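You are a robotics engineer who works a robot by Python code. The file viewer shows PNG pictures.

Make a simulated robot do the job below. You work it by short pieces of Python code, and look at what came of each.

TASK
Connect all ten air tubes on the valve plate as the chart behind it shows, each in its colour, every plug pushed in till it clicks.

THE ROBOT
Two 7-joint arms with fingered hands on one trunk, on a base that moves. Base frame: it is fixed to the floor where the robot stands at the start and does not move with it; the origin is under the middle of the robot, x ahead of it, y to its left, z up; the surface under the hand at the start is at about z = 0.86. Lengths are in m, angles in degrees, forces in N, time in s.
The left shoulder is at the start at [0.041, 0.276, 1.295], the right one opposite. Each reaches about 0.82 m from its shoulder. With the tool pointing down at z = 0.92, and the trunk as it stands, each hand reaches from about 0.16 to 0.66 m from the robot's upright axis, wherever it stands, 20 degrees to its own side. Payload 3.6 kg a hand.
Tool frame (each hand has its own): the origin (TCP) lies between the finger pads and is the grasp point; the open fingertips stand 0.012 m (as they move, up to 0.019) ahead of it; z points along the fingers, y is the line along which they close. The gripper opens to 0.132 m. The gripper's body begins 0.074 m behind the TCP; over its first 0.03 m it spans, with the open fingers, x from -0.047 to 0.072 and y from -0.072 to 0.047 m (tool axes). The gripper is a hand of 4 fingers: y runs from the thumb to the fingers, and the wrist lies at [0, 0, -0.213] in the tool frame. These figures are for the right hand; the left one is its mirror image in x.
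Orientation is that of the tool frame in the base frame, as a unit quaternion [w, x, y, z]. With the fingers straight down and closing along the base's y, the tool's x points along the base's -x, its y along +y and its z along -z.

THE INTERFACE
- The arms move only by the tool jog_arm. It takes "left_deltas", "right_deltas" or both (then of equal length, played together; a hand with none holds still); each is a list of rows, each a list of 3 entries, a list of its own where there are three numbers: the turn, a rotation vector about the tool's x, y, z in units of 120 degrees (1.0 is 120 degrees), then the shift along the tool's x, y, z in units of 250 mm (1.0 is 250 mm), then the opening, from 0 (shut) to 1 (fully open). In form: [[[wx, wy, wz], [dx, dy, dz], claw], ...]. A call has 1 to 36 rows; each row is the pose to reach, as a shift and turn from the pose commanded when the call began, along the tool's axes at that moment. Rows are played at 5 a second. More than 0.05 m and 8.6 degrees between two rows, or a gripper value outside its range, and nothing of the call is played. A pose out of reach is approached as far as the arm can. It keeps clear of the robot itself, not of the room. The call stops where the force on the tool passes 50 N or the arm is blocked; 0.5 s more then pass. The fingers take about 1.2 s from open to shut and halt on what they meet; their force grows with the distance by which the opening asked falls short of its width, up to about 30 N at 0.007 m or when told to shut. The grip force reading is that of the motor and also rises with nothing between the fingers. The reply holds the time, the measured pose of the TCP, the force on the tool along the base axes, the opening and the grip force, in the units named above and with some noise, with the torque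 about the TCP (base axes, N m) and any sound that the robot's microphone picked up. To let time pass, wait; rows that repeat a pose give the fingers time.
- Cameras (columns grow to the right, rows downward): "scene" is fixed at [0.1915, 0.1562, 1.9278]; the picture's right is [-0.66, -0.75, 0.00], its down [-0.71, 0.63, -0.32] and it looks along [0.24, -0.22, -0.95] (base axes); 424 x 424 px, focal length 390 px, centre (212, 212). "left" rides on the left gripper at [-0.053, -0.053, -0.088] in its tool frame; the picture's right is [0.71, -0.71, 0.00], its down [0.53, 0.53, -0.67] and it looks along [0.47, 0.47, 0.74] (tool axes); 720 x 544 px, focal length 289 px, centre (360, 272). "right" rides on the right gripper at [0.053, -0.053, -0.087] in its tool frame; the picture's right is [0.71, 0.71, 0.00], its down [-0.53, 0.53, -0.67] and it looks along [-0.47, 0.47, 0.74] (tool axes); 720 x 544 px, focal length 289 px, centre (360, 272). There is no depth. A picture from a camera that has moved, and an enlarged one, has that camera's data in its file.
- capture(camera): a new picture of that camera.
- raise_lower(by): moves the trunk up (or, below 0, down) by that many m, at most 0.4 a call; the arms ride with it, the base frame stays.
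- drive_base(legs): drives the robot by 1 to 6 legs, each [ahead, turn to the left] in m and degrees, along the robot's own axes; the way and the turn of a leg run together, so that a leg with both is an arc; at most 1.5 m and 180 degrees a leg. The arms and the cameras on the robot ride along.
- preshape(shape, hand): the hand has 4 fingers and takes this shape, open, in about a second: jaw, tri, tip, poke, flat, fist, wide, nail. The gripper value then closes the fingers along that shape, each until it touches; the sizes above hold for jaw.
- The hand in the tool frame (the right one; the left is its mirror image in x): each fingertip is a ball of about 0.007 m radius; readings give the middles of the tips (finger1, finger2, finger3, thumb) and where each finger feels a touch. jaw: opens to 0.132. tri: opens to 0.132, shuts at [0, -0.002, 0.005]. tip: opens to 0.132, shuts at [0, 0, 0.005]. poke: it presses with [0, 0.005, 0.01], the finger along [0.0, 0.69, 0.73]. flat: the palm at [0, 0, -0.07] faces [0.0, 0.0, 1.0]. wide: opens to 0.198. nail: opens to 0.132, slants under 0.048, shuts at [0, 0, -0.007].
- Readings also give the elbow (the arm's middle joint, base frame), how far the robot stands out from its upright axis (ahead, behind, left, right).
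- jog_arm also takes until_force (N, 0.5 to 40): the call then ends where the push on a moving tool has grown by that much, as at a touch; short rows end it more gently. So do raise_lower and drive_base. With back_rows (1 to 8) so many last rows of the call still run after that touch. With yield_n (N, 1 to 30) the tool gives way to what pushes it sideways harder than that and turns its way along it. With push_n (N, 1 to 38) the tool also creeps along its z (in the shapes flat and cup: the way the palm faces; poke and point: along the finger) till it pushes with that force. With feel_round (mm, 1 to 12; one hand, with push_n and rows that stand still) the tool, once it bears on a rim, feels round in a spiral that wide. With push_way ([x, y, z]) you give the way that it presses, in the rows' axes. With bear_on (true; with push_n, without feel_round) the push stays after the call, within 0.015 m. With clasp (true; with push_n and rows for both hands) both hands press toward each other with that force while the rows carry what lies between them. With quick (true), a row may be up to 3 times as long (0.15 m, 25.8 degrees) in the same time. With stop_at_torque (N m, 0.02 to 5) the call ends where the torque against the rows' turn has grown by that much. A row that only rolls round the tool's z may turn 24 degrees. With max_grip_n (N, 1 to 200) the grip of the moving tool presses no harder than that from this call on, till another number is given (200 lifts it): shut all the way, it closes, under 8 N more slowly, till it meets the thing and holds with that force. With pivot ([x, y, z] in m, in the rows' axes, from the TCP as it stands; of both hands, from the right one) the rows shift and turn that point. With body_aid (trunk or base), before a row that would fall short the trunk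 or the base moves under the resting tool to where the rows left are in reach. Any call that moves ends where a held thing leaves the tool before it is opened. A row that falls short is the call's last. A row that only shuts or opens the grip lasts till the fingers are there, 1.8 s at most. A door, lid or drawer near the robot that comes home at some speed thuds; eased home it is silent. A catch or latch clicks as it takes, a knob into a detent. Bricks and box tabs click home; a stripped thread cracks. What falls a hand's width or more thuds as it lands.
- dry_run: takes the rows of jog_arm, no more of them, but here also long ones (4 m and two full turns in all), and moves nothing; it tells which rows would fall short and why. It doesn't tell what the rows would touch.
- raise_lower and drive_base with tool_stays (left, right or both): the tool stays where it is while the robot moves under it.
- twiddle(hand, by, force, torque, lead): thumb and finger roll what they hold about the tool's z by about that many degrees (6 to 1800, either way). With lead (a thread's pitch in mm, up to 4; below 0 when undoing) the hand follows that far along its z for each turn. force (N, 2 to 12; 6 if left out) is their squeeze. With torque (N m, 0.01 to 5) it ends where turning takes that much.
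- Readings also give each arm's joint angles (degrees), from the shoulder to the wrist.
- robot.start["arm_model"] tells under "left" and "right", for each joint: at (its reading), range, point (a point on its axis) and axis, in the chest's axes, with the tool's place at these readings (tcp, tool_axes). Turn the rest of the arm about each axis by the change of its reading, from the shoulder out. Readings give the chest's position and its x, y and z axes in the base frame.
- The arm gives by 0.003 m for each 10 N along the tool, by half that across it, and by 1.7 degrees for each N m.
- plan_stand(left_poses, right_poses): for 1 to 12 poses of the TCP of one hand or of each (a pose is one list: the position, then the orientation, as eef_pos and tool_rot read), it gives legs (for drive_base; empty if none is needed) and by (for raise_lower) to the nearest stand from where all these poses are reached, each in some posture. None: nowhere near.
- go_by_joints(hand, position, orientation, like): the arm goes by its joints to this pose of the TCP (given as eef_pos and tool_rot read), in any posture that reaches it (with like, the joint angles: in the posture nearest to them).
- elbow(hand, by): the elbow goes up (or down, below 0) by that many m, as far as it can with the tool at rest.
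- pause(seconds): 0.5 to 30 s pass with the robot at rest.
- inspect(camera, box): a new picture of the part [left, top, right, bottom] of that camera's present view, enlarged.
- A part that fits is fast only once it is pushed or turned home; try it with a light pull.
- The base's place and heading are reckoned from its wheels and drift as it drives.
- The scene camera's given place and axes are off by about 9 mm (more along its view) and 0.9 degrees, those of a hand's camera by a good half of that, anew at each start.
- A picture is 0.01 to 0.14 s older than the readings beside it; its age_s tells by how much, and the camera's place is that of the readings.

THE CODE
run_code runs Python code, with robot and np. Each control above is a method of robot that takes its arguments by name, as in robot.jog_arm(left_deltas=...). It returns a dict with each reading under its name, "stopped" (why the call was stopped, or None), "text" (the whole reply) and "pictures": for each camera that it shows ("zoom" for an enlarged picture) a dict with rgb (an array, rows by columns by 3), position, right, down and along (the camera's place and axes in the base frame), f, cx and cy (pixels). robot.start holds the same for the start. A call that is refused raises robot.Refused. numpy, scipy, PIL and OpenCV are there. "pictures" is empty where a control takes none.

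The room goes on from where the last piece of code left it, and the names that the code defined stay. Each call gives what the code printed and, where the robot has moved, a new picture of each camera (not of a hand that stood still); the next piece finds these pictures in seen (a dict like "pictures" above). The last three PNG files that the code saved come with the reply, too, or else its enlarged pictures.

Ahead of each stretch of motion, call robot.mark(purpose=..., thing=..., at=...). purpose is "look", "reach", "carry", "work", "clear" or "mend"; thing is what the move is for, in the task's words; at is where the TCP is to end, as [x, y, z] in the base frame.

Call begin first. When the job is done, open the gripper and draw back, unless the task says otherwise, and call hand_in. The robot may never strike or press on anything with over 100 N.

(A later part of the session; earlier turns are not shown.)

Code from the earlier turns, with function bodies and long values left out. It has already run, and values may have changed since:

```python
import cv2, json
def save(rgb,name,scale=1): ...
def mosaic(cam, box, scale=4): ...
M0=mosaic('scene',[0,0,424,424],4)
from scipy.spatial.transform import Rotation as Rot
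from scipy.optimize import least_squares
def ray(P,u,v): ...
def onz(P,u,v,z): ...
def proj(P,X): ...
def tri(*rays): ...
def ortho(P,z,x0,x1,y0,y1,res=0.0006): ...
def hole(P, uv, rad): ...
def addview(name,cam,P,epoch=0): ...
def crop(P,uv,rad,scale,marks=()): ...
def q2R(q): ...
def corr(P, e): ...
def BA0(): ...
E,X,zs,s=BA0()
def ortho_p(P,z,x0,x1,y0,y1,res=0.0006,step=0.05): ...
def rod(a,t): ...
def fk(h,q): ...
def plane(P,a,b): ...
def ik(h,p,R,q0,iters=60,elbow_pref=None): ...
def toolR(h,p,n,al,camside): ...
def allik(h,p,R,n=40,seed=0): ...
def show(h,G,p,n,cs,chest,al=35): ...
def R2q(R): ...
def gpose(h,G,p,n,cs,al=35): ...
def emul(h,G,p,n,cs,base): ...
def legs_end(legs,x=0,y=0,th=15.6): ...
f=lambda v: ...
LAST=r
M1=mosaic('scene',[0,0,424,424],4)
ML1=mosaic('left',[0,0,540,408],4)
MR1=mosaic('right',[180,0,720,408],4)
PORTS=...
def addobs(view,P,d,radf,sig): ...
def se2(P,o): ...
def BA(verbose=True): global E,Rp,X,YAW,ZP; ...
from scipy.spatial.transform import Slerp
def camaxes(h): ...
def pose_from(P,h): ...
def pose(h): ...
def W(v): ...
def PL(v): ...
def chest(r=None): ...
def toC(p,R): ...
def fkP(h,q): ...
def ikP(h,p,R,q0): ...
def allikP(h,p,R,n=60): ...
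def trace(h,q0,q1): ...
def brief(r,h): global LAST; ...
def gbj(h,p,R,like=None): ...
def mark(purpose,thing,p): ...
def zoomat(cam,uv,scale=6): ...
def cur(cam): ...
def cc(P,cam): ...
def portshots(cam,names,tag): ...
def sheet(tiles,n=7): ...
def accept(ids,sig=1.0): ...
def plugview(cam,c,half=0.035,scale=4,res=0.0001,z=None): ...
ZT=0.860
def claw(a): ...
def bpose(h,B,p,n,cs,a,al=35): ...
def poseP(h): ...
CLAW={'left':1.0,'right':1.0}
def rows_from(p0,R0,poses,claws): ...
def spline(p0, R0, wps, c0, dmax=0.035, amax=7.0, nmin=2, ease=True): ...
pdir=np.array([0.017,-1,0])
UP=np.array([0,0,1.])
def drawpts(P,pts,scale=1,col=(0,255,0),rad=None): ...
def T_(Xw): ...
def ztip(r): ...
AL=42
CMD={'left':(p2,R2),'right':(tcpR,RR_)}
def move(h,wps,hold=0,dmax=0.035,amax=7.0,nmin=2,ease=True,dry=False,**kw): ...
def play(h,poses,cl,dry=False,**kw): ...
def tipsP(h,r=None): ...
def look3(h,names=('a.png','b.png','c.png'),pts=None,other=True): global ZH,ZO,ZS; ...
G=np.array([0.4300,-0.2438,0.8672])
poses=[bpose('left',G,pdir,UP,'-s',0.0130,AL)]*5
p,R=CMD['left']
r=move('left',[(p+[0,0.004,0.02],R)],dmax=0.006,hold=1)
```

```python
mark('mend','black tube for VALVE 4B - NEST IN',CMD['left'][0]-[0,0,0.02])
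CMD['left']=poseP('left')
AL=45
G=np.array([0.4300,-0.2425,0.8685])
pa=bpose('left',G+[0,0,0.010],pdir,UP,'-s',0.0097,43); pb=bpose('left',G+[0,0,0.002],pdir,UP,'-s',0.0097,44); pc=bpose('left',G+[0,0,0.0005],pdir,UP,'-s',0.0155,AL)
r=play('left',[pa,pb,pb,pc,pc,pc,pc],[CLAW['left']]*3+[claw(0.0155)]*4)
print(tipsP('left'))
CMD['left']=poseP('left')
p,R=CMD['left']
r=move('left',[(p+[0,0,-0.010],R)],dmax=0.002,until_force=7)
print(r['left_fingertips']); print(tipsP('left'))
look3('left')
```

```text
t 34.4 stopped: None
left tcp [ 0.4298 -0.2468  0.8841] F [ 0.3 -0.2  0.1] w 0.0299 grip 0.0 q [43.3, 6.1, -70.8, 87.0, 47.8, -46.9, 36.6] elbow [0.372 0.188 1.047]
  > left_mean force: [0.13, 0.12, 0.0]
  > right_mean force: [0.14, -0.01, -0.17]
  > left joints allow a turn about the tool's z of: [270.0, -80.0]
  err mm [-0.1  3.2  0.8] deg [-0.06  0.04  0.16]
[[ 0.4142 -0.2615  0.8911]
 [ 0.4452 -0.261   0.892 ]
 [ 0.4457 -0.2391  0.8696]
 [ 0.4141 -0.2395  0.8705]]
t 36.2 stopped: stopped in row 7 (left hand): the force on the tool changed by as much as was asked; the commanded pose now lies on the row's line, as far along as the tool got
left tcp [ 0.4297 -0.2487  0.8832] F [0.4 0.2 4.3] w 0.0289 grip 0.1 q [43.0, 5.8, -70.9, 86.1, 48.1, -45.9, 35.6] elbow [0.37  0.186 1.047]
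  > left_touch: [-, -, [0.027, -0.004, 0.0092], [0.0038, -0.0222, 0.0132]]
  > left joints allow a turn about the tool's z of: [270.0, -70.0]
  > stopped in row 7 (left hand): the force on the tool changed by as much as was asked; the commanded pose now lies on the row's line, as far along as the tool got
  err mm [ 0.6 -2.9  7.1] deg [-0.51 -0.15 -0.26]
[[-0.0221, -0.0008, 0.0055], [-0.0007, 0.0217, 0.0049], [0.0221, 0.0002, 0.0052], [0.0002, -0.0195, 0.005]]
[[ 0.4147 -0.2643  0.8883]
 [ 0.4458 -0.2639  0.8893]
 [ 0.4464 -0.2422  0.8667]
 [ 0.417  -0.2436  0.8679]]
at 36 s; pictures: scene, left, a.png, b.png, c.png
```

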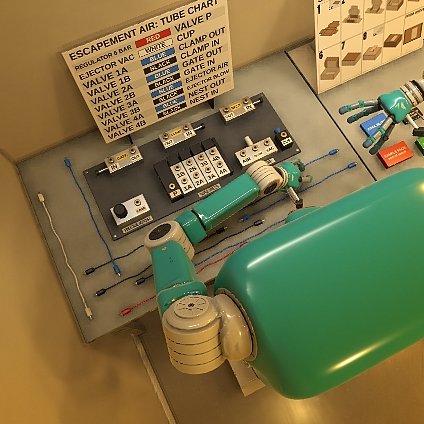

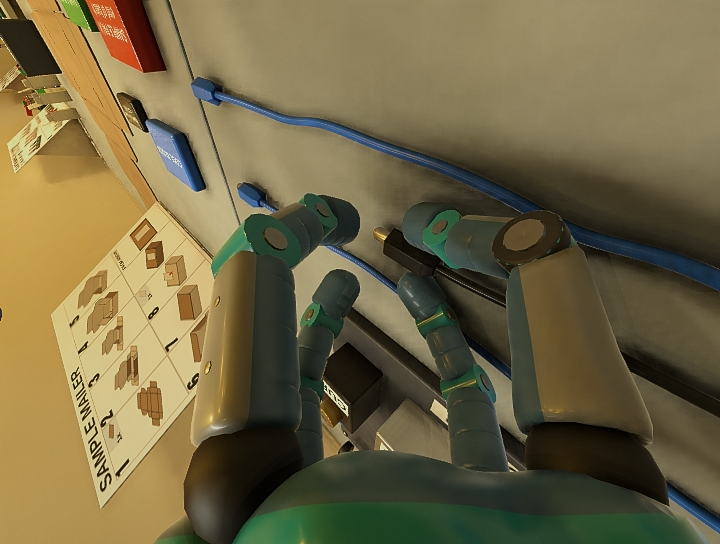

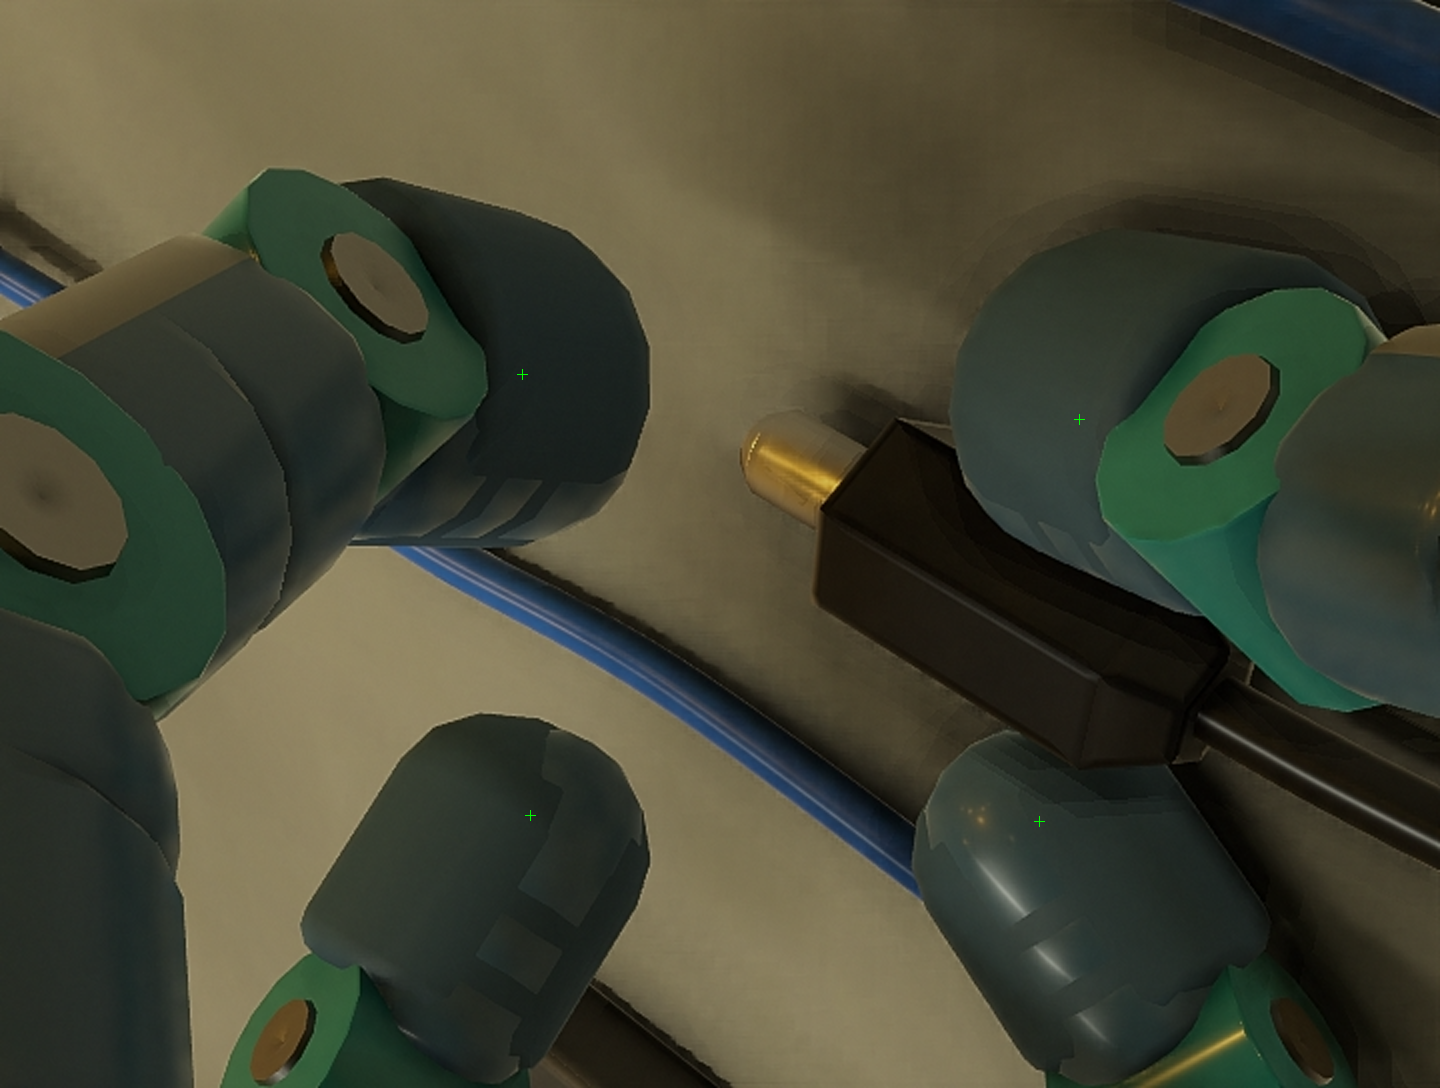

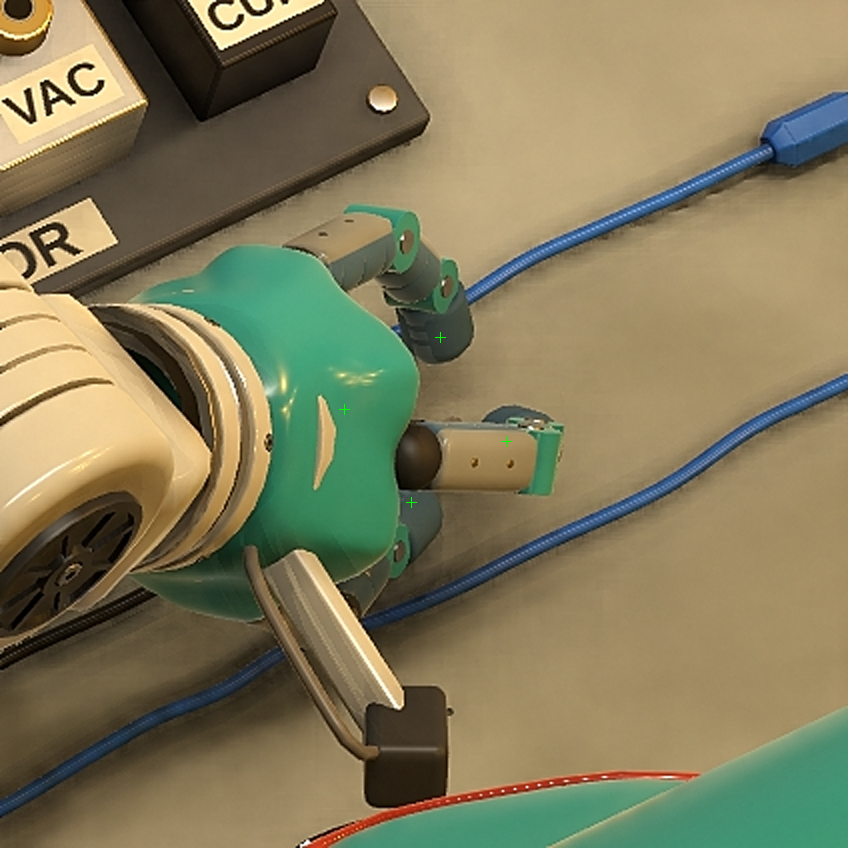

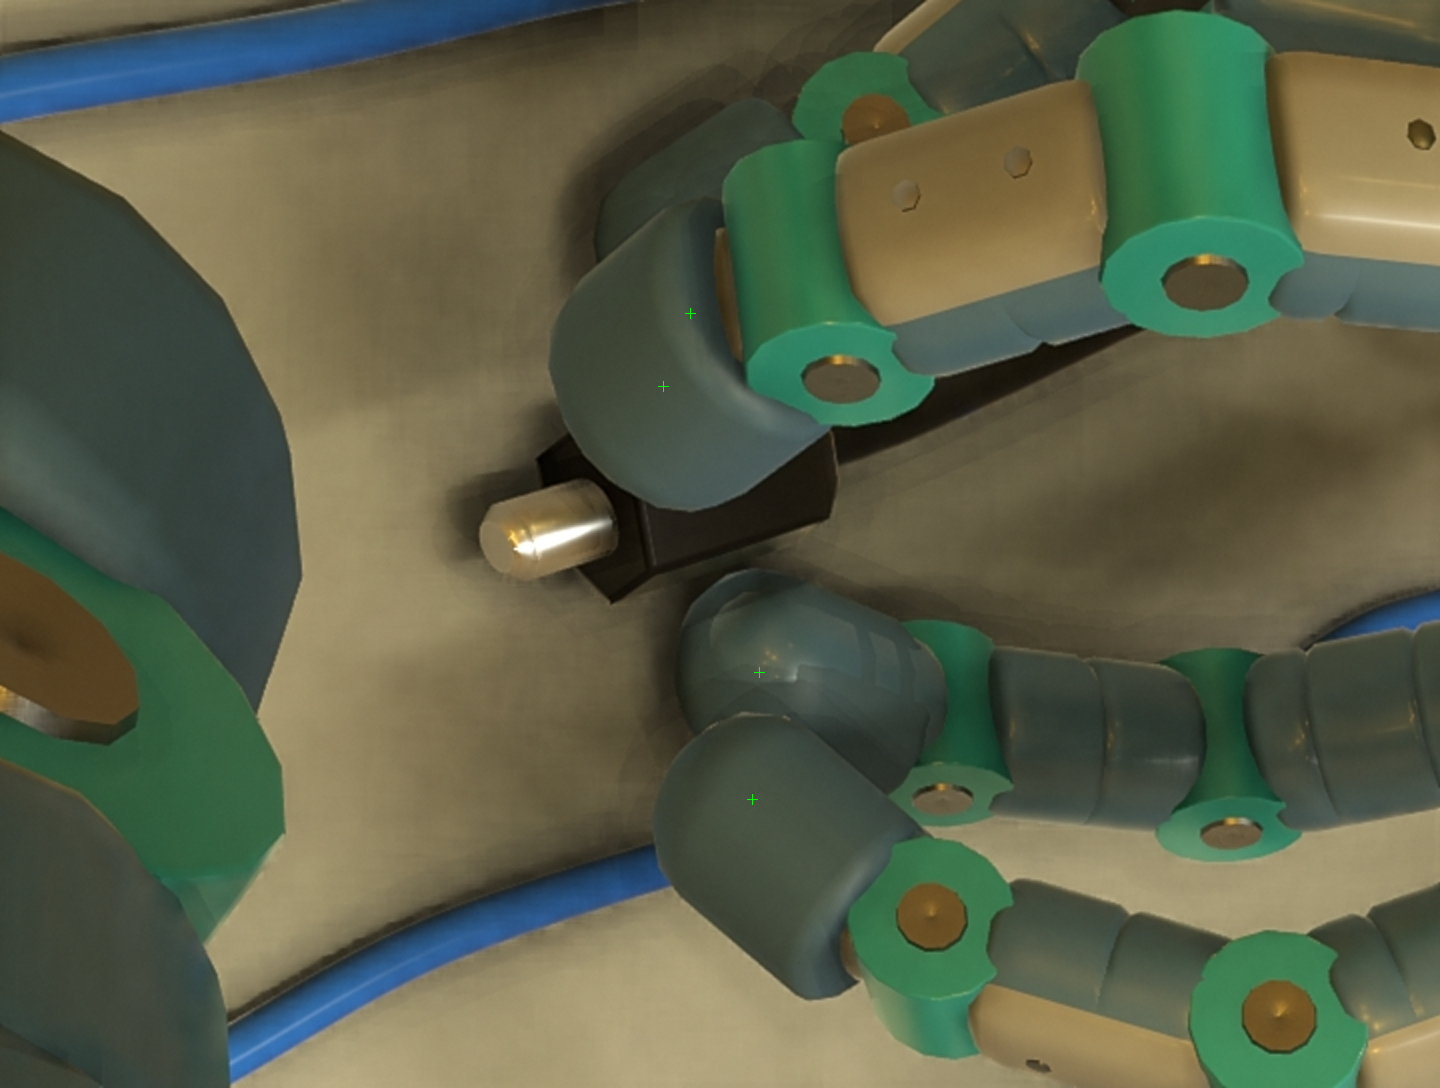

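```python
M0c,M1c,ML1c,MR1c=cc(M0,'scene'),cc(M1,'scene'),cc(ML1,'left'),cc(MR1,'right')
def zs(cam,Xp,sc=6): return cc(zoomat(cam,proj(cc(cur(cam),cam),W(Xp)),sc),cam)
for a,b in [((792,774),(1040,403)),((873,735),(1165,258)),((883,752),(1188,287)),((799,789),(1063,427))]:
    x,e=tri(ray(M1c,*a),ray(ML1c,b[0]/0.75,b[1]/0.75)); print('label',PL(x),np.round(e,4))
ims=[ortho_p(P,0.868,0.485,0.545,-0.16,0.06,0.0002,0.01)[:295,:1095] for P in (M1c,ML1c,MR1c)]
save(np.vstack(ims),'a.png')
CMDsave=CMD['left']
for Y in (-0.10,0.0,0.15):
  for al in (38,45):
    p,R=bpose('left',[0.497,Y,0.871],[1,0,0],UP,'-s',0.010,al)
    p0,R0=CMD['left']
    r=robot.dry_run(left_deltas=rows_from(p0,R0,[(p0+[0,0,0.03],R0),(p+[0,0,0.02],R),(p,R)],[0.15]*3)); print(Y,al,r['text'].split('\n')[:-1])
```

```text
label [0.524  0.0408 0.8703] [0. 0.]
label [ 0.5243 -0.0277  0.8694] [0.0012 0.0012]
label [ 0.5102 -0.0278  0.8668] [0.0004 0.0004]
label [0.511  0.0413 0.8705] [0.0002 0.0002]
-0.1 38 ['every row is in reach']
-0.1 45 ['every row is in reach']
0.0 38 ['every row is in reach']
0.0 45 ['every row is in reach']
0.15 38 ['every row is in reach']
0.15 45 ['every row is in reach']
at 36 s; pictures: scene, a.png
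```

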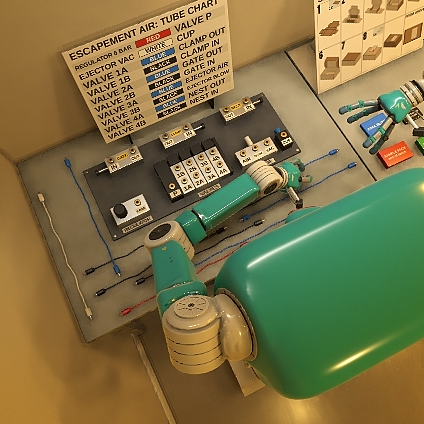

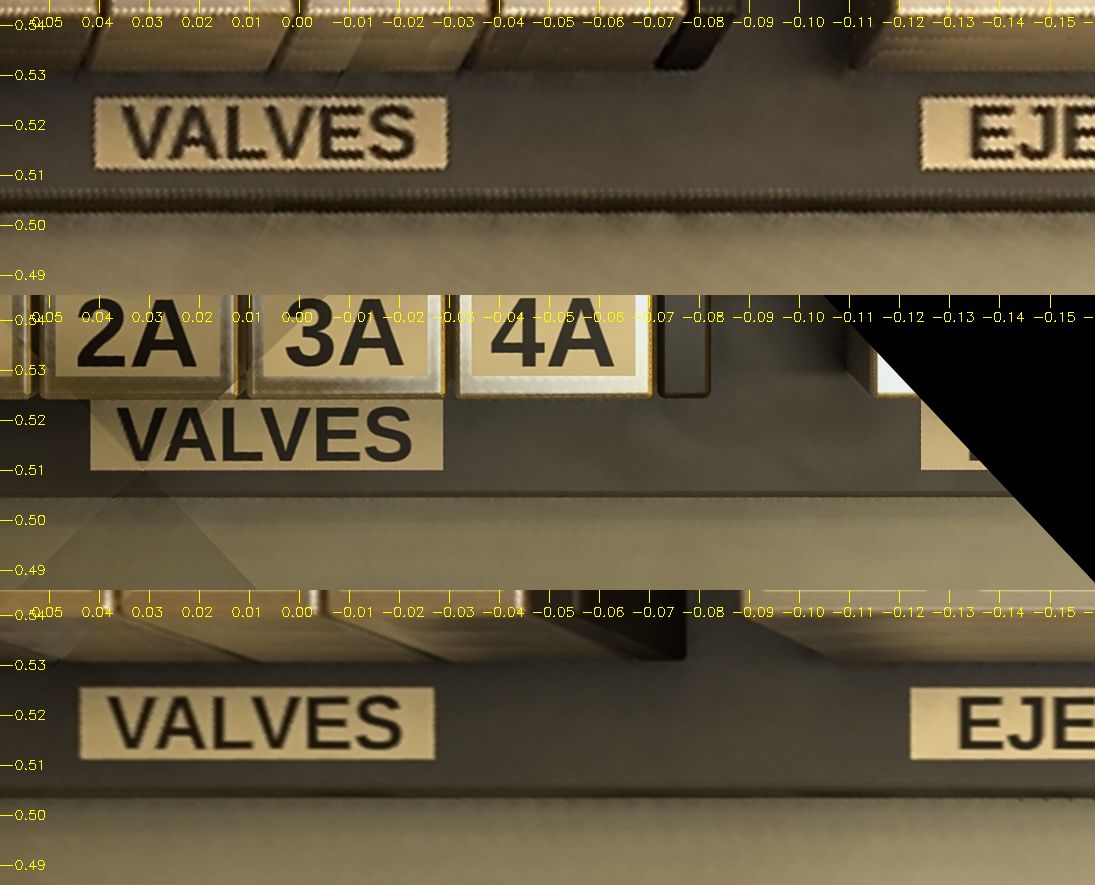

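```python
def plugmodel(S,p,n):
    # S: centre of the shoulder, p: way of the tip, n: normal of a flat. returns edges
    p=np.array(p,float);p/=np.linalg.norm(p); n=np.array(n,float); n=n-p*(n@p); n/=np.linalg.norm(n); s=np.cross(n,p)
    ring=lambda d,r,k=6:[np.array(S)+p*d+r*(s*np.cos(a)+n*np.sin(a)) for a in np.arange(k)*2*np.pi/k]
    A,B,C=ring(0,0.00693),ring(-0.020,0.00693),ring(-0.024,0.0039)
    D,Ee,F=ring(0,0.003,16),ring(0.0085,0.003,16),ring(0.0105,0.002,16)
    ed=[]
    for rg in (A,B,C,Ee,F): ed+=[(rg[i],rg[(i+1)%len(rg)]) for i in range(len(rg))]
    ed+=[(A[i],B[i]) for i in range(6)]+[(B[i],C[i]) for i in range(6)]+[(D[i],Ee[i]) for i in range(0,16,4)]
    return ed
def overlay(P,ed,center,half_m=0.03,size=660,col=(0,255,0),pts=()):
    dep=(W(center)-P['position'])@P['along']; u=proj(P,W(center)); rad=half_m/dep*P['f']; k=size/(2*rad)
    M=np.array([[k,0,size/2-k*u[0]+k*0.5-0.5],[0,k,size/2-k*u[1]+k*0.5-0.5]])
    im=cv2.warpAffine(P['rgb'],M,(size,size),flags=cv2.INTER_CUBIC)
    im=(255*(im/255.)**0.7).astype(np.uint8)
    tf=lambda x:(proj(P,W(x))-u)*k+size/2
    for a,b in ed:
        a,b=tf(a),tf(b); cv2.line(im,(int(a[0]*8),int(a[1]*8)),(int(b[0]*8),int(b[1]*8)),col,1,cv2.LINE_AA,3)
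    for x in pts:
        a=tf(x); cv2.drawMarker(im,(int(a[0]),int(a[1])),(255,0,0),cv2.MARKER_CROSS,12,1)
    return im
ZHn=zs('left',[0.43,-0.25,0.866],3); ZOn=zs('right',[0.43,-0.25,0.866],6)
def fitpts(obs,x0,flat=True):
    # obs: (P,u,v,along,side,up) model points in plug axes; solves x,y,yaw (flat on the table)
    def f(x):
        p=np.array([np.cos(x[2]),np.sin(x[2]),0]); s=np.cross(UP,p); S=np.array([x[0],x[1],ZT+0.006])
        return np.concatenate([proj(P,W(S+p*a+s*b+UP*c))-[u,v] for P,u,v,a,b,c in obs])
    s=least_squares(f,x0,x_scale=[0.001,0.001,0.05]); return s.x,s.fun
x,res_=fitpts([(ZH,823/2,508/2,0,-0.00346,0.006),(ZH,815/2,600/2,0,0.00346,0.006),(ZH,901/2,419/2,0,-0.00693,0),(ZH,1097/2,680/2,-0.02,-0.00346,0.006),(ZH,1080/2,767/2,-0.02,0.00346,0.006),(ZO,612/2,601/2,0,0.00693,0),(ZO,652/2,570/2,0,0.00346,0.006)],[0.43,-0.26,-np.pi/2])
print(x[:2],np.degrees(x[2]),res_)
S=np.array([x[0],x[1],0.866]); pd=np.array([np.cos(x[2]),np.sin(x[2]),0])
save(np.hstack([overlay(P,plugmodel(S,pd,UP),S-0.007*pd,0.025) for P in (ZHn,ZOn)]),'a.png')
```

```text
[ 0.4306 -0.2568] -92.20823150802909 [ 2.6538 -2.2312  1.2469 -2.4236  0.9971 -2.8009  5.9261 -1.6178  2.6883  1.016  -5.3297  6.281  -4.3864  7.1725]
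at 36 s; pictures: a.png
```

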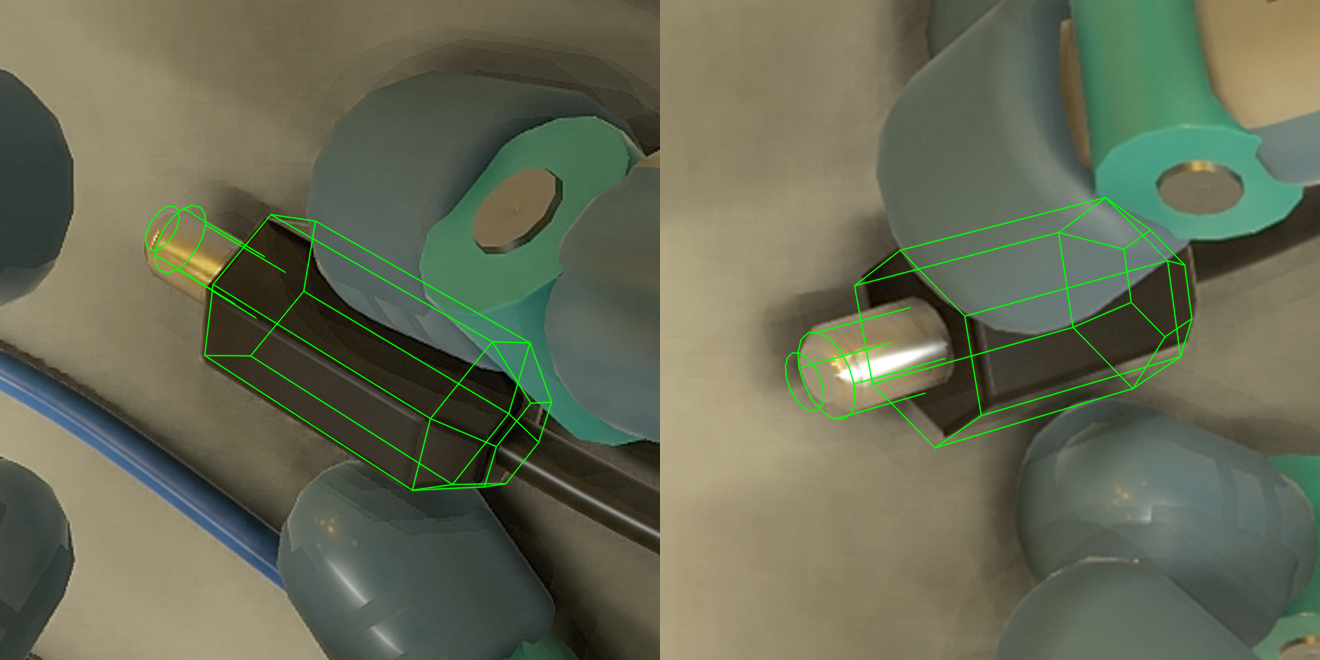

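```python
mark('reach','black tube for VALVE 4B - NEST IN',CMD['left'][0])
CMD['left']=poseP('left')
pdir=np.array([-0.015,-1,0]); pdir/=np.linalg.norm(pdir)
S=np.array([0.4306,-0.2565,0.866]); G=S-0.017*pdir; G[2]=0.8680
seq=[(0.0152,0.0155,0.0008),(0.0152,0.0155,0.0005),(0.0137,0.0139,0),(0.0137,0.0139,0),(0.012,0.0125,0),(0.0115,0.0125,0),(0.0115,0.0125,0)]
poses=[bpose('left',G+[0,0,dz],pdir,UP,'-s',a,AL) for a,ac,dz in seq]; cl=[claw(ac) for a,ac,dz in seq]
r=play('left',poses,cl,max_grip_n=6)
print(r['left_fingertips']); print(tipsP('left'))
def two(h,center,ed=(),half=0.03,pts=None,name='a.png',cams=None):
    o='right' if h=='left' else 'left'
    global ZZ
    ZZ={c:zs(c,center,3 if c==h else 6) for c in (cams or (h,o))}
    save(np.hstack([overlay(P,ed,center,half,pts=(tipsP(h) if pts is None else pts)) for P in ZZ.values()]),name)
two('left',S-0.007*pdir,plugmodel(S,pdir,UP),0.025)
```

```text
t 37.9 stopped: None
left tcp [ 0.4325 -0.2436  0.879 ] F [ 0.4 -1.2  2.9] w 0.0214 grip 2.5 q [43.9, 6.7, -71.2, 86.2, 50.8, -46.3, 33.4] elbow [0.375 0.19  1.049]
  > left_touch: [-, -, [0.0128, -0.0036, 0.0045], [0.0047, -0.0133, 0.0066]]
  > left joints allow a turn about the tool's z of: [300.0, -90.0]
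  err mm [-0.2  1.2  0.6] deg [0.35 0.16 0.19]
[[-0.0132, -0.0008, 0.0022], [-0.0005, 0.0138, 0.0032], [0.0138, -0.0004, 0.0027], [-0.0002, -0.0156, 0.004]]
[[ 0.4207 -0.2505  0.8849]
 [ 0.4399 -0.2524  0.8851]
 [ 0.4401 -0.2377  0.8713]
 [ 0.4195 -0.2378  0.8698]]
at 38 s; pictures: scene, left, a.png
```

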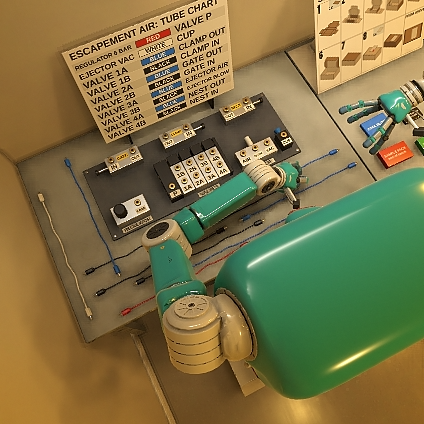

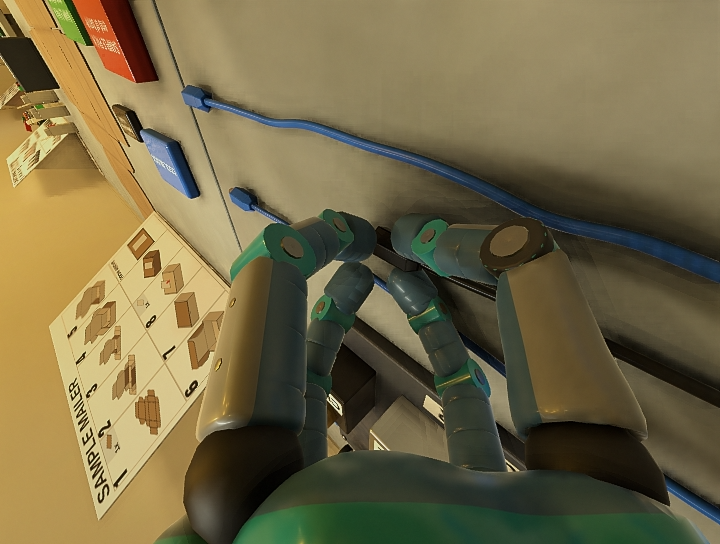

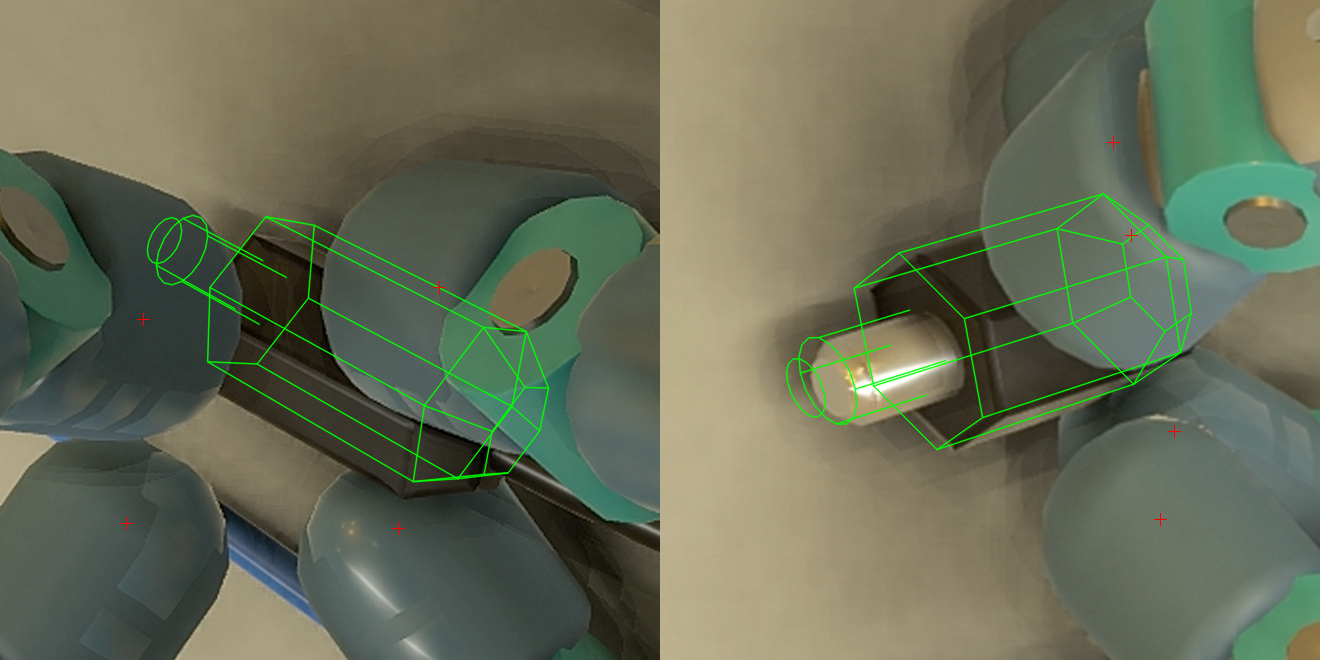

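```python
def lowerpair(h,cs):
    R,s,t,z=toolR(h,[1,0,0],UP,45,cs); tt=R.T@t
    tips=np.array(LAST[h+'_fingertips']); k=np.argsort(tips@tt)
    return tips[k[:2]].mean(0),tips[k[2:]].mean(0)
def Lpose(h,B,p,n,cs,al,Lt):
    R,s,t,z=toolR(h,p,n,al,cs); return np.array(B)-R@Lt,R
Lt,Ut=lowerpair('left','-s'); print(Lt,Ut)
CMD['left']=poseP('left'); p,R=CMD['left']
EX=np.array([1.,0,0])
w1=(p+[0.002,0.008,0.018],R)
pm=np.array([0.7,-0.7,0])
w2=Lpose('left',[0.455,-0.17,0.905],pm,UP,'-s',43,Lt)
w3=Lpose('left',[0.492,-0.105,0.897],[1,-0.08,0],UP,'-s',40,Lt)
w4=Lpose('left',[0.4965,-0.097,0.886],EX,UP,'-s',40,Lt)
move('left',[w1,w2,w3,w4],dmax=0.03,amax=11,dry=True)
mark('carry','black tube for VALVE 4B - NEST IN',w4[0])
r=move('left',[w1,w2,w3,w4],dmax=0.03,amax=11,quick=True)
print(r['left_fingertips']); print(tipsP('left'))
tp=tipsP('left'); edge=[(np.array([0.505,-0.12,0.87]),np.array([0.505,-0.07,0.87]))]
two('left',tp[2:].mean(0)+[0.008,0,-0.005],edge,0.03,cams=('left','right','scene'))
```

```text
[ 0.0068 -0.008   0.0034] [-0.0069  0.0065  0.0027]
11 rows; every row is in reach
left fingertips at the last pose, as now bent (base frame): [[0.462, -0.238, 0.899], [0.467, -0.22, 0.899], [0.456, -0.216, 0.885], [0.45, -0.236, 0.884]]
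t 39.0 stopped: stopped in row 4 (left hand): the held thing left the tool; the commanded pose is now the measured one
left tcp [ 0.4386 -0.22    0.903 ] F [-0.3 -0.6 -0.3] w 0.0221 grip 0.0 q [39.1, 9.5, -67.8, 97.2, 35.9, -53.4, 49.8] elbow [0.36  0.212 1.038]
  > left joints allow a turn about the tool's z of: [230.0, -80.0]
  > stopped in row 4 (left hand): the held thing left the tool; the commanded pose is now the measured one
  err mm [ -63.2 -124.     7.5] deg [  3.42   4.17 -79.53]
[[-0.017, 0.0001, 0.0042], [-0.0007, 0.0167, 0.0058], [0.0171, 0.0001, 0.0056], [0.0, -0.0173, 0.0047]]
[[ 0.4278 -0.2337  0.9092]
 [ 0.4509 -0.2307  0.9082]
 [ 0.4486 -0.2135  0.8912]
 [ 0.4244 -0.2172  0.8917]]
at 39 s; pictures: scene, left, a.png
```

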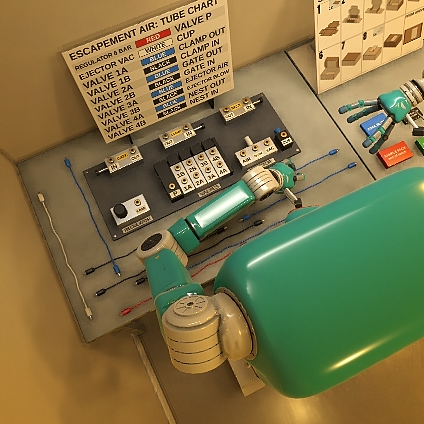

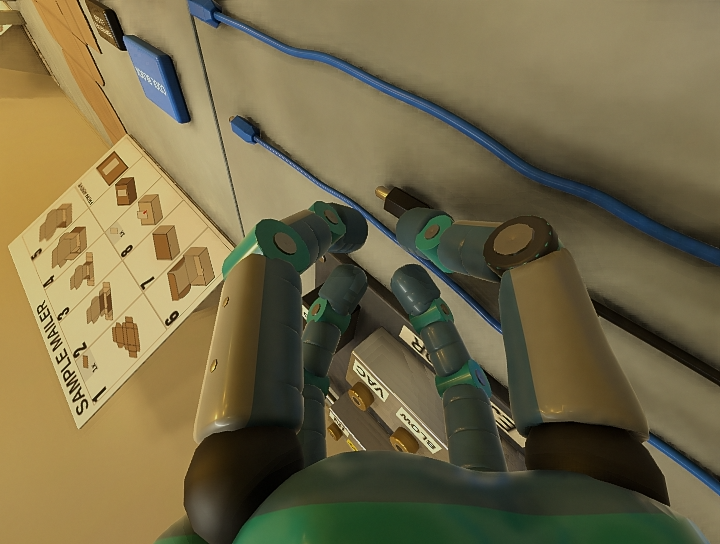

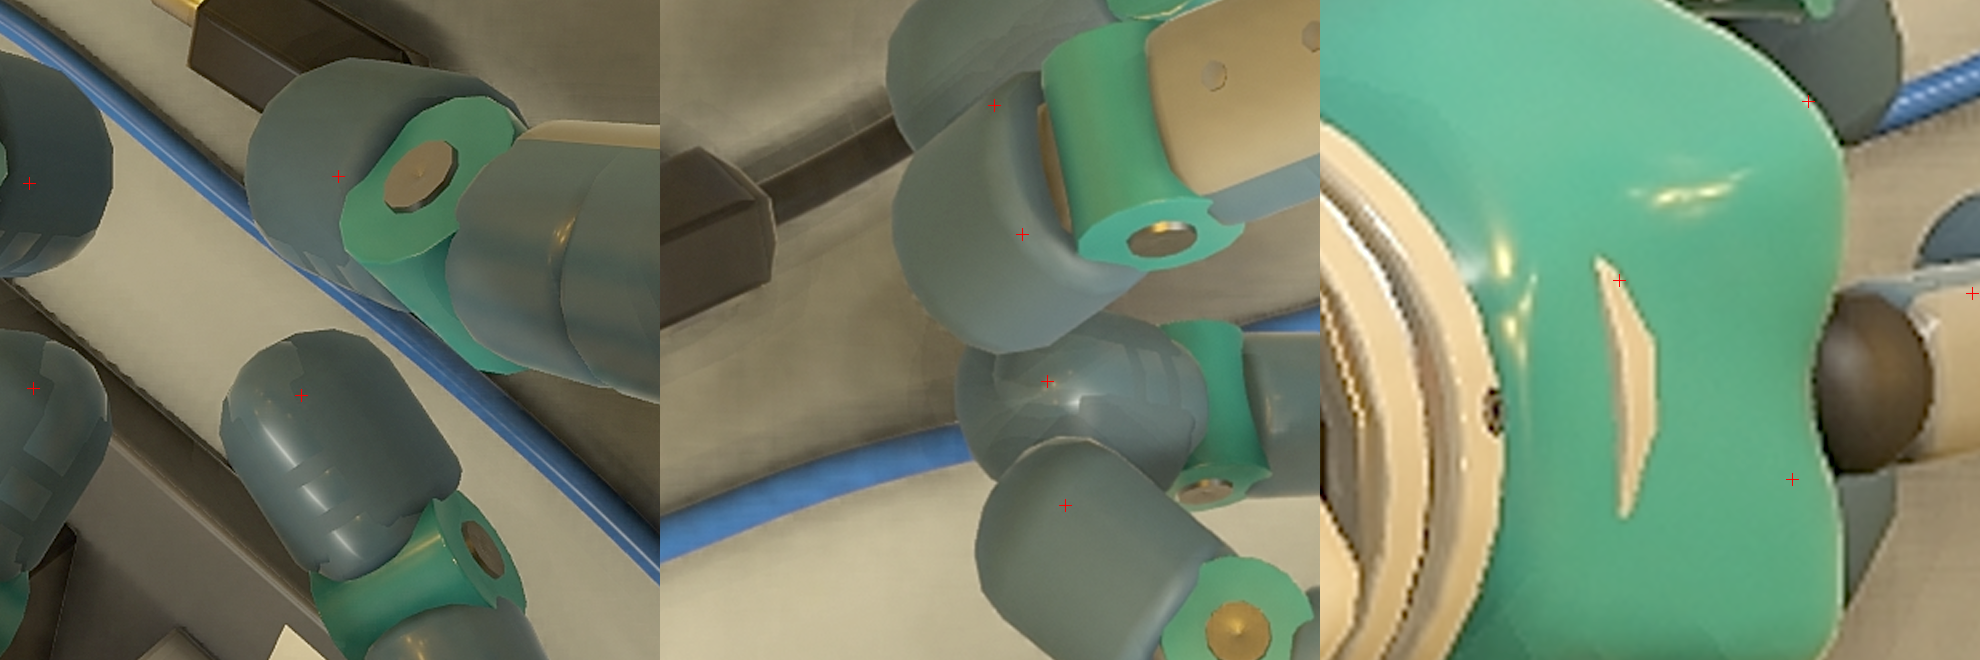

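```python
save(np.hstack([plugview('left',[0.43,-0.245],0.03,3),plugview('right',[0.43,-0.245],0.03,6)]),'a.png')
def Rzx(z,x):
    z=np.array(z,float);z/=np.linalg.norm(z); x=np.array(x,float); x=x-z*(x@z); x/=np.linalg.norm(x); return np.stack([x,np.cross(z,x),z],1)
def plan(h,wps,**kw):
    p0,R0=CMD[h]
    wps=[(np.array(w[0],float),w[1],(w[2] if len(w)>2 and w[2] is not None else CLAW[h])) for w in wps]
    return spline(p0,R0,wps,CLAW[h],**kw)
def both(L=None,R=None,dry=False,hold=0,**kw):
    # L,R: (poses,claws)
    d={h:v for h,v in (('left',L),('right',R)) if v is not None}
    n=max(len(v[0]) for v in d.values())+hold; args={}
    for h,(poses,cl) in d.items():
        poses=list(poses)+[poses[-1]]*(n-len(poses)); cl=list(cl)+[cl[-1]]*(n-len(cl)); d[h]=(poses,cl)
        args[h+'_deltas']=rows_from(*CMD[h],poses,cl)
    if dry:
        r=robot.dry_run(**args); print(n,'rows;',r['text']); return r
    r=robot.jog_arm(**args,**kw); brief(r,'both' if len(d)==2 else list(d)[0])
    for h,(poses,cl) in d.items():
        CLAW[h]=cl[-1]; p1,R1=poseP(h)
        print(' ',h,'err mm',((p1-poses[-1][0])*1000).round(1),'deg',np.degrees(Rot.from_matrix(R1@poses[-1][1].T).as_rotvec()).round(2))
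        CMD[h]=poses[-1] if r['stopped'] is None else (p1,R1)
    return r
CMD['left']=poseP('left'); CMD['right']=poseP('right')
Rv=Rzx([0,0,-1],[0,1,0])
both(L=plan('left',[([0.432,-0.235,0.925],Rv),([0.432,-0.24,0.87],Rv)]),dry=True)
```

```text
12 rows; left hand would fall short: row 9, 10, 11, 12 (row 9: the arm would meet the robot's body; short by 0.002 m and 6.0 degrees; the last pose is in reach with the trunk moved by -0.4 m; with body_aid the robot looks for a place from which the rows are in reach)
left fingertips at the last pose, as now bent (base frame): [[0.346, -0.364, 0.866], [0.367, -0.352, 0.866], [0.356, -0.331, 0.866], [0.335, -0.343, 0.866]]
at 39 s; pictures: scene, a.png
```

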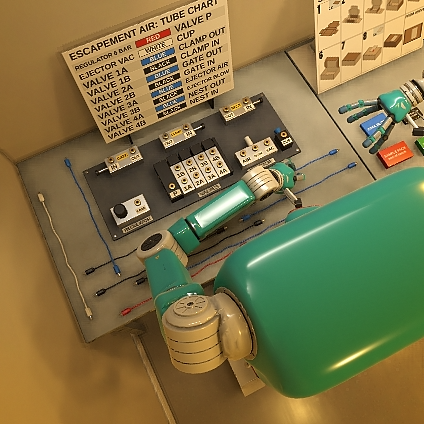

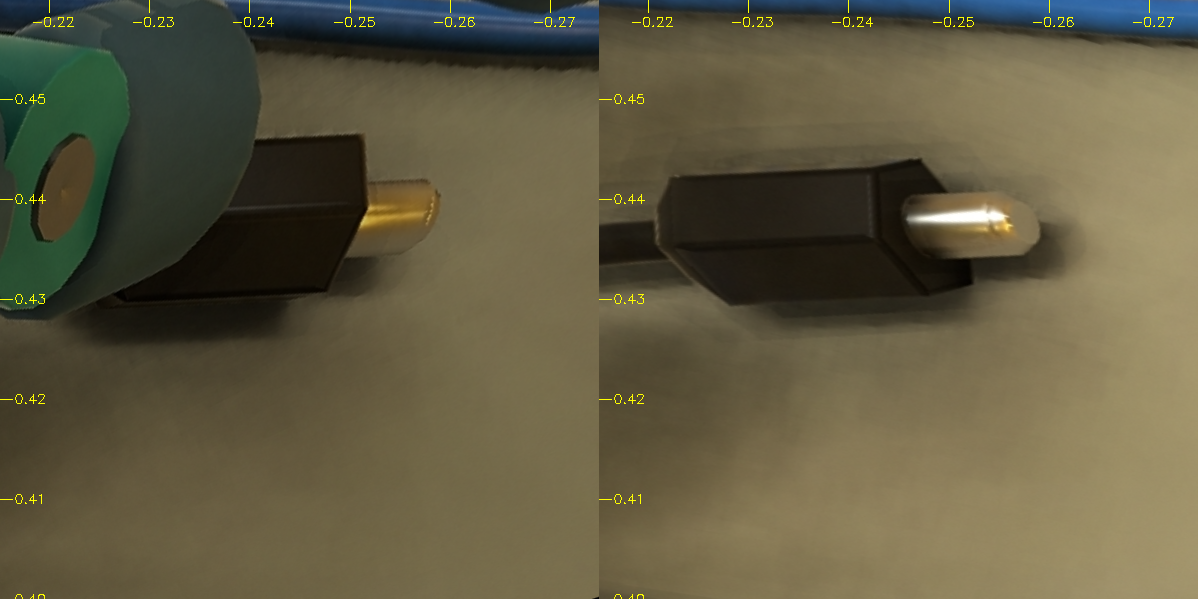

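```python
pr,Rr=CMD['right']
Rv=Rzx([0,0,-1],[-0.05,1,0])
both(L=plan('left',[([0.437,-0.235,0.925],Rv),([0.437,-0.236,0.862],Rv)]),R=plan('right',[(pr+[0,-0.08,0.03],Rr,0.37)]),dry=True)
for tl in (4,8):
    Rt=Rzx([0,-np.sin(np.radians(tl)),-np.cos(np.radians(tl))],[-0.05,1,0])
    both(L=plan('left',[([0.437,-0.235,0.925],Rt),([0.437,-0.236,0.862],Rt)]),dry=True)
for x in ([0,1,0],[0,-1,0]):
    Rv2=Rzx([0,0,-1],x)
    both(L=plan('left',[([0.42,0.0,0.95],Rv2),([0.42,0.118,0.93],Rv2),([0.42,0.118,0.862],Rv2)]),dry=True)
sol=[s for s in allikP('left',np.array([0.437,-0.236,0.862]),Rv) if s[0][5]<0]; sol.sort(key=lambda a:a[1][3][2])
for q,pts in sol[::2]: print(np.degrees(q).round(0),pts[3].round(2))
```

```text
12 rows; left hand would fall short: row 8, 9, 10, 11, 12 (row 8: the arm would meet the robot's body; short by 0.001 m and 3.0 degrees; the last pose is in reach with the trunk moved by -0.45 m; with body_aid the robot looks for a place from which the rows are in reach)
left fingertips at the last pose, as now bent (base frame): [[0.353, -0.362, 0.858], [0.374, -0.349, 0.858], [0.361, -0.329, 0.858], [0.34, -0.342, 0.858]]
right fingertips at the last pose, as now bent (base frame): [[0.243, -0.5, 1.134], [0.341, -0.528, 1.135], [0.326, -0.584, 1.051], [0.227, -0.557, 1.05]]
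12 rows; left hand would fall short: row 9, 10, 11, 12 (row 9: the arm would meet the robot's body; short by 0.0 m and 6.0 degrees; the last pose is in reach with the trunk moved by -0.35 m; with body_aid the robot looks for a place from which the rows are in reach)
left fingertips at the last pose, as now bent (base frame): [[0.353, -0.362, 0.859], [0.373, -0.349, 0.858], [0.361, -0.329, 0.856], [0.34, -0.342, 0.858]]
11 rows; left hand would fall short: row 9, 10, 11 (row 9: the arm would meet the robot's body; short by 0.006 m and 0.0 degrees; the last pose is in reach with the trunk moved by -0.05 m; with body_aid the robot looks for a place from which the rows are in reach)
left fingertips at the last pose, as now bent (base frame): [[0.353, -0.362, 0.86], [0.373, -0.35, 0.858], [0.361, -0.33, 0.855], [0.34, -0.342, 0.858]]
16 rows; every row is in reach
left fingertips at the last pose, as now bent (base frame): [[0.432, -0.016, 0.858], [0.453, -0.005, 0.858], [0.441, 0.016, 0.858], [0.42, 0.005, 0.858]]
29 rows; every row is in reach
left fingertips at the last pose, as now bent (base frame): [[0.441, 0.016, 0.858], [0.42, 0.005, 0.858], [0.432, -0.016, 0.858], [0.453, -0.005, 0.858]]
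[ 51. -23. -57.  52.  33. -91.  77.] [0.34 0.04 1.09]
[ 58. -20. -67.  52.  46. -87.  82.] [0.36 0.04 1.11]
[ 62. -18. -72.  52.  53. -84.  84.] [0.37 0.04 1.12]
[ 65. -18. -77.  52.  59. -81.  86.] [0.38 0.04 1.14]
[ 80. -17. -96.  52.  85. -67.  91.] [0.4  0.03 1.19]
at 39 s; pictures: scene
```

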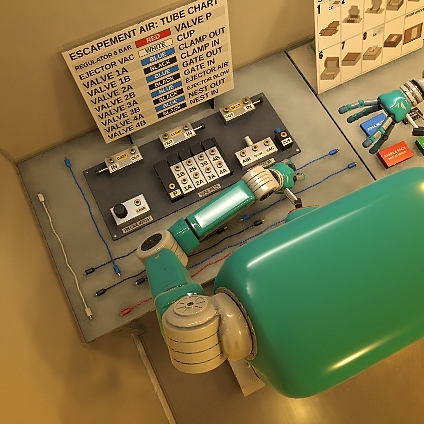

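```python
def quickdry(h,wps,cl=0.1):
    r=robot.dry_run(**{h+'_deltas':rows_from(*CMD[h],wps,[cl]*len(wps))}); return r['text'].split('\n')[0][:230]
for h in ('left','right'):
    sg=1 if h=='left' else -1
    Rv3=toolR(h,[0,-sg,0],UP,90,'-s' if h=='left' else '+s')[0]
    for n in PORTS:
        P_=PL(X[n]); 
        if (h=='left' and P_[1]<-0.22) or (h=='right' and P_[1]>0.11): continue
        t=P_+[0,0,0.017]
        mid=np.array([0.48,0.1 if h=='left' else -0.35,1.05])
        print(h,n,quickdry(h,[(mid,Rv3),(t+[0,0,0.04],Rv3),(t,Rv3)]))
```

```text
left 1A every row is in reach
left 2A every row is in reach
left 3A every row is in reach
left 4A every row is in reach
left 1B every row is in reach
left 2B every row is in reach
left 3B every row is in reach
left 4B every row is in reach
left AIR every row is in reach
left BLOW every row is in reach
left VAC left hand would fall short: row 2, 3 (row 2: the arm would meet the robot's body; short by 0.02 m and 0.0 degrees; no clear posture reaches the last pose from here; it does with the tool turned by [-13.0, -7.0, 0.0] degrees about 
left P every row is in reach
left REG every row is in reach
left GIN every row is in reach
left GOUT every row is in reach
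left COUT every row is in reach
left CIN left hand would fall short: row 2, 3 (row 2: the arm is stretched; short by 0.006 m and 0.0 degrees; the last pose is in reach with the trunk moved by -0.1 m; with body_aid the robot looks for a place from which the rows are in re
left NOUT left hand would fall short: row 2, 3 (row 2: the arm is stretched; short by 0.072 m and 0.0 degrees; no clear posture reaches the last pose from here; it does with the base 0.2 m ahead and 0.0 to the left; with body_aid the robot 
right 1A right hand would fall short: row 2, 3 (row 2: the arm would meet the robot's body; short by 0.027 m and 0.0 degrees; no clear posture reaches the last pose from here; it does with the tool turned by [7.0, -13.0, 0.0] degrees about
right 2A every row is in reach
right 3A every row is in reach
right 4A every row is in reach
right 1B right hand would fall short: row 2, 3 (row 2: the arm would meet the robot's body; short by 0.052 m and 0.0 degrees; no clear posture reaches the last pose from here; it does with the tool turned by [15.0, -26.0, 0.0] degrees abou
right 2B right hand would fall short: row 2, 3 (row 2: the arm would meet the robot's body; short by 0.016 m and 0.0 degrees; no clear posture reaches the last pose from here; it does with the base 0.1 m ahead and 0.0 to the left and the t
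right 3B every row is in reach
right 4B every row is in reach
right AIR every row is in reach
right BLOW every row is in reach
right VAC every row is in reach
right CUP every row is in reach
right P right hand would fall short: row 2, 3 (row 2: the arm would meet the robot's body; short by 0.064 m and 0.0 degrees; no clear posture reaches the last pose from here; it does with the tool turned by [29.0, -8.0, 0.0] degrees about
right COUT right hand would fall short: row 2, 3 (row 2: the arm would meet the robot's body; short by 0.113 m and 0.0 degrees; no clear posture reaches the last pose from here; it does with the base 0.2 m ahead and 0.0 to the left and the t
right CIN right hand would fall short: row 2, 3 (row 2: the arm is stretched; short by 0.069 m and 0.0 degrees; no clear posture reaches the last pose from here; it does with the base 0.2 m ahead and 0.0 to the left and the trunk moved by -
right NOUT right hand would fall short: row 2, 3 (row 2: the arm is stretched; short by 0.005 m and 0.0 degrees; the last pose is in reach with the trunk moved by -0.05 m; with body_aid the robot looks for a place from which the rows are in 
right NIN every row is in reach
at 39 s; pictures: scene
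```

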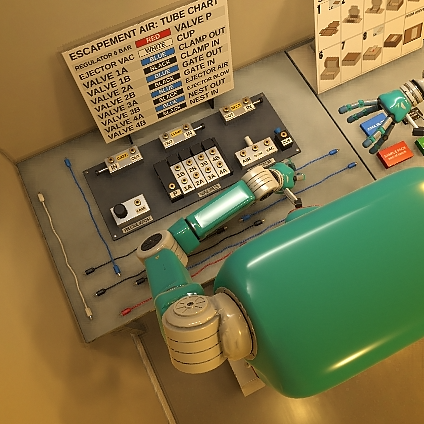

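```python
EY=np.array([0,1.,0])
RvR=Rzx([0,0,-1],[-0.05,1,0])
RB=toolR('left',[0,-1,0],UP,55,'-s')[0]
pl,Rl=CMD['left']
Lp=plan('left',[(pl+[0,0.05,0.04],Rl,0.25),([0.42,0.02,0.99],RB,0.38)])
Rp_=plan('right',[([0.43,-0.33,1.04],Slerp([0,1],Rot.from_matrix([CMD['right'][1],RvR]))(0.4).as_matrix()),([0.437,-0.2375,0.93],RvR)],dmax=0.025,amax=6)
both(L=Lp,R=Rp_,dry=True)
mark('reach','black tube for VALVE 4B - NEST IN',[0.437,-0.2375,0.93])
r=both(L=Lp,R=Rp_)
r=robot.preshape(shape='nail',hand='right'); brief(r,'right'); print(r['right_fingertips'])
```

```text
14 rows; every row is in reach
left fingertips at the last pose, as now bent (base frame): [[0.395, -0.103, 0.994], [0.418, -0.11, 0.994], [0.423, -0.091, 0.98], [0.4, -0.084, 0.98]]
right fingertips at the last pose, as now bent (base frame): [[0.371, -0.276, 0.926], [0.426, -0.362, 0.926], [0.339, -0.416, 0.926], [0.284, -0.33, 0.926]]
t 42.1 stopped: None
left tcp [0.4186 0.021  0.9929] F [ 0.4  0.  -0.4] w 0.0511 grip 0.0 q [39.4, 52.7, -55.1, 133.7, 68.3, -64.0, 34.9] elbow [0.345 0.421 1.14 ]
right tcp [ 0.4355 -0.2388  0.9327] F [ 0.7 -0.6  0.7] w 0.1319 grip 0.1 q [42.2, 40.9, -58.2, 123.5, 58.1, -100.5, 75.2] elbow [ 0.347 -0.514  1.11 ]
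  > left joints allow a turn about the tool's z of: [360.0, -160.0]
  > right joints allow a turn about the tool's z of: [110.0, -260.0]
  left err mm [-1.2 -0.5  1.5] deg [ 0.02 -0.14  0.07]
  right err mm [-1.2 -1.2  1.2] deg [-0.11 -0.08  0.08]
t 43.0 stopped: None
right tcp [ 0.4354 -0.2391  0.9327] F [-0.  -0.6  0.2] w 0.1319 grip 0.2 q [42.2, 41.0, -58.1, 123.5, 58.1, -100.4, 75.1] elbow [ 0.353 -0.514  1.11 ]
[[0.0951, -0.0001, -0.008], [-0.0003, 0.0718, 0.0048], [-0.0948, 0.0003, -0.0078], [-0.0005, -0.0728, 0.0056]]
at 43 s; pictures: scene, right, left
```

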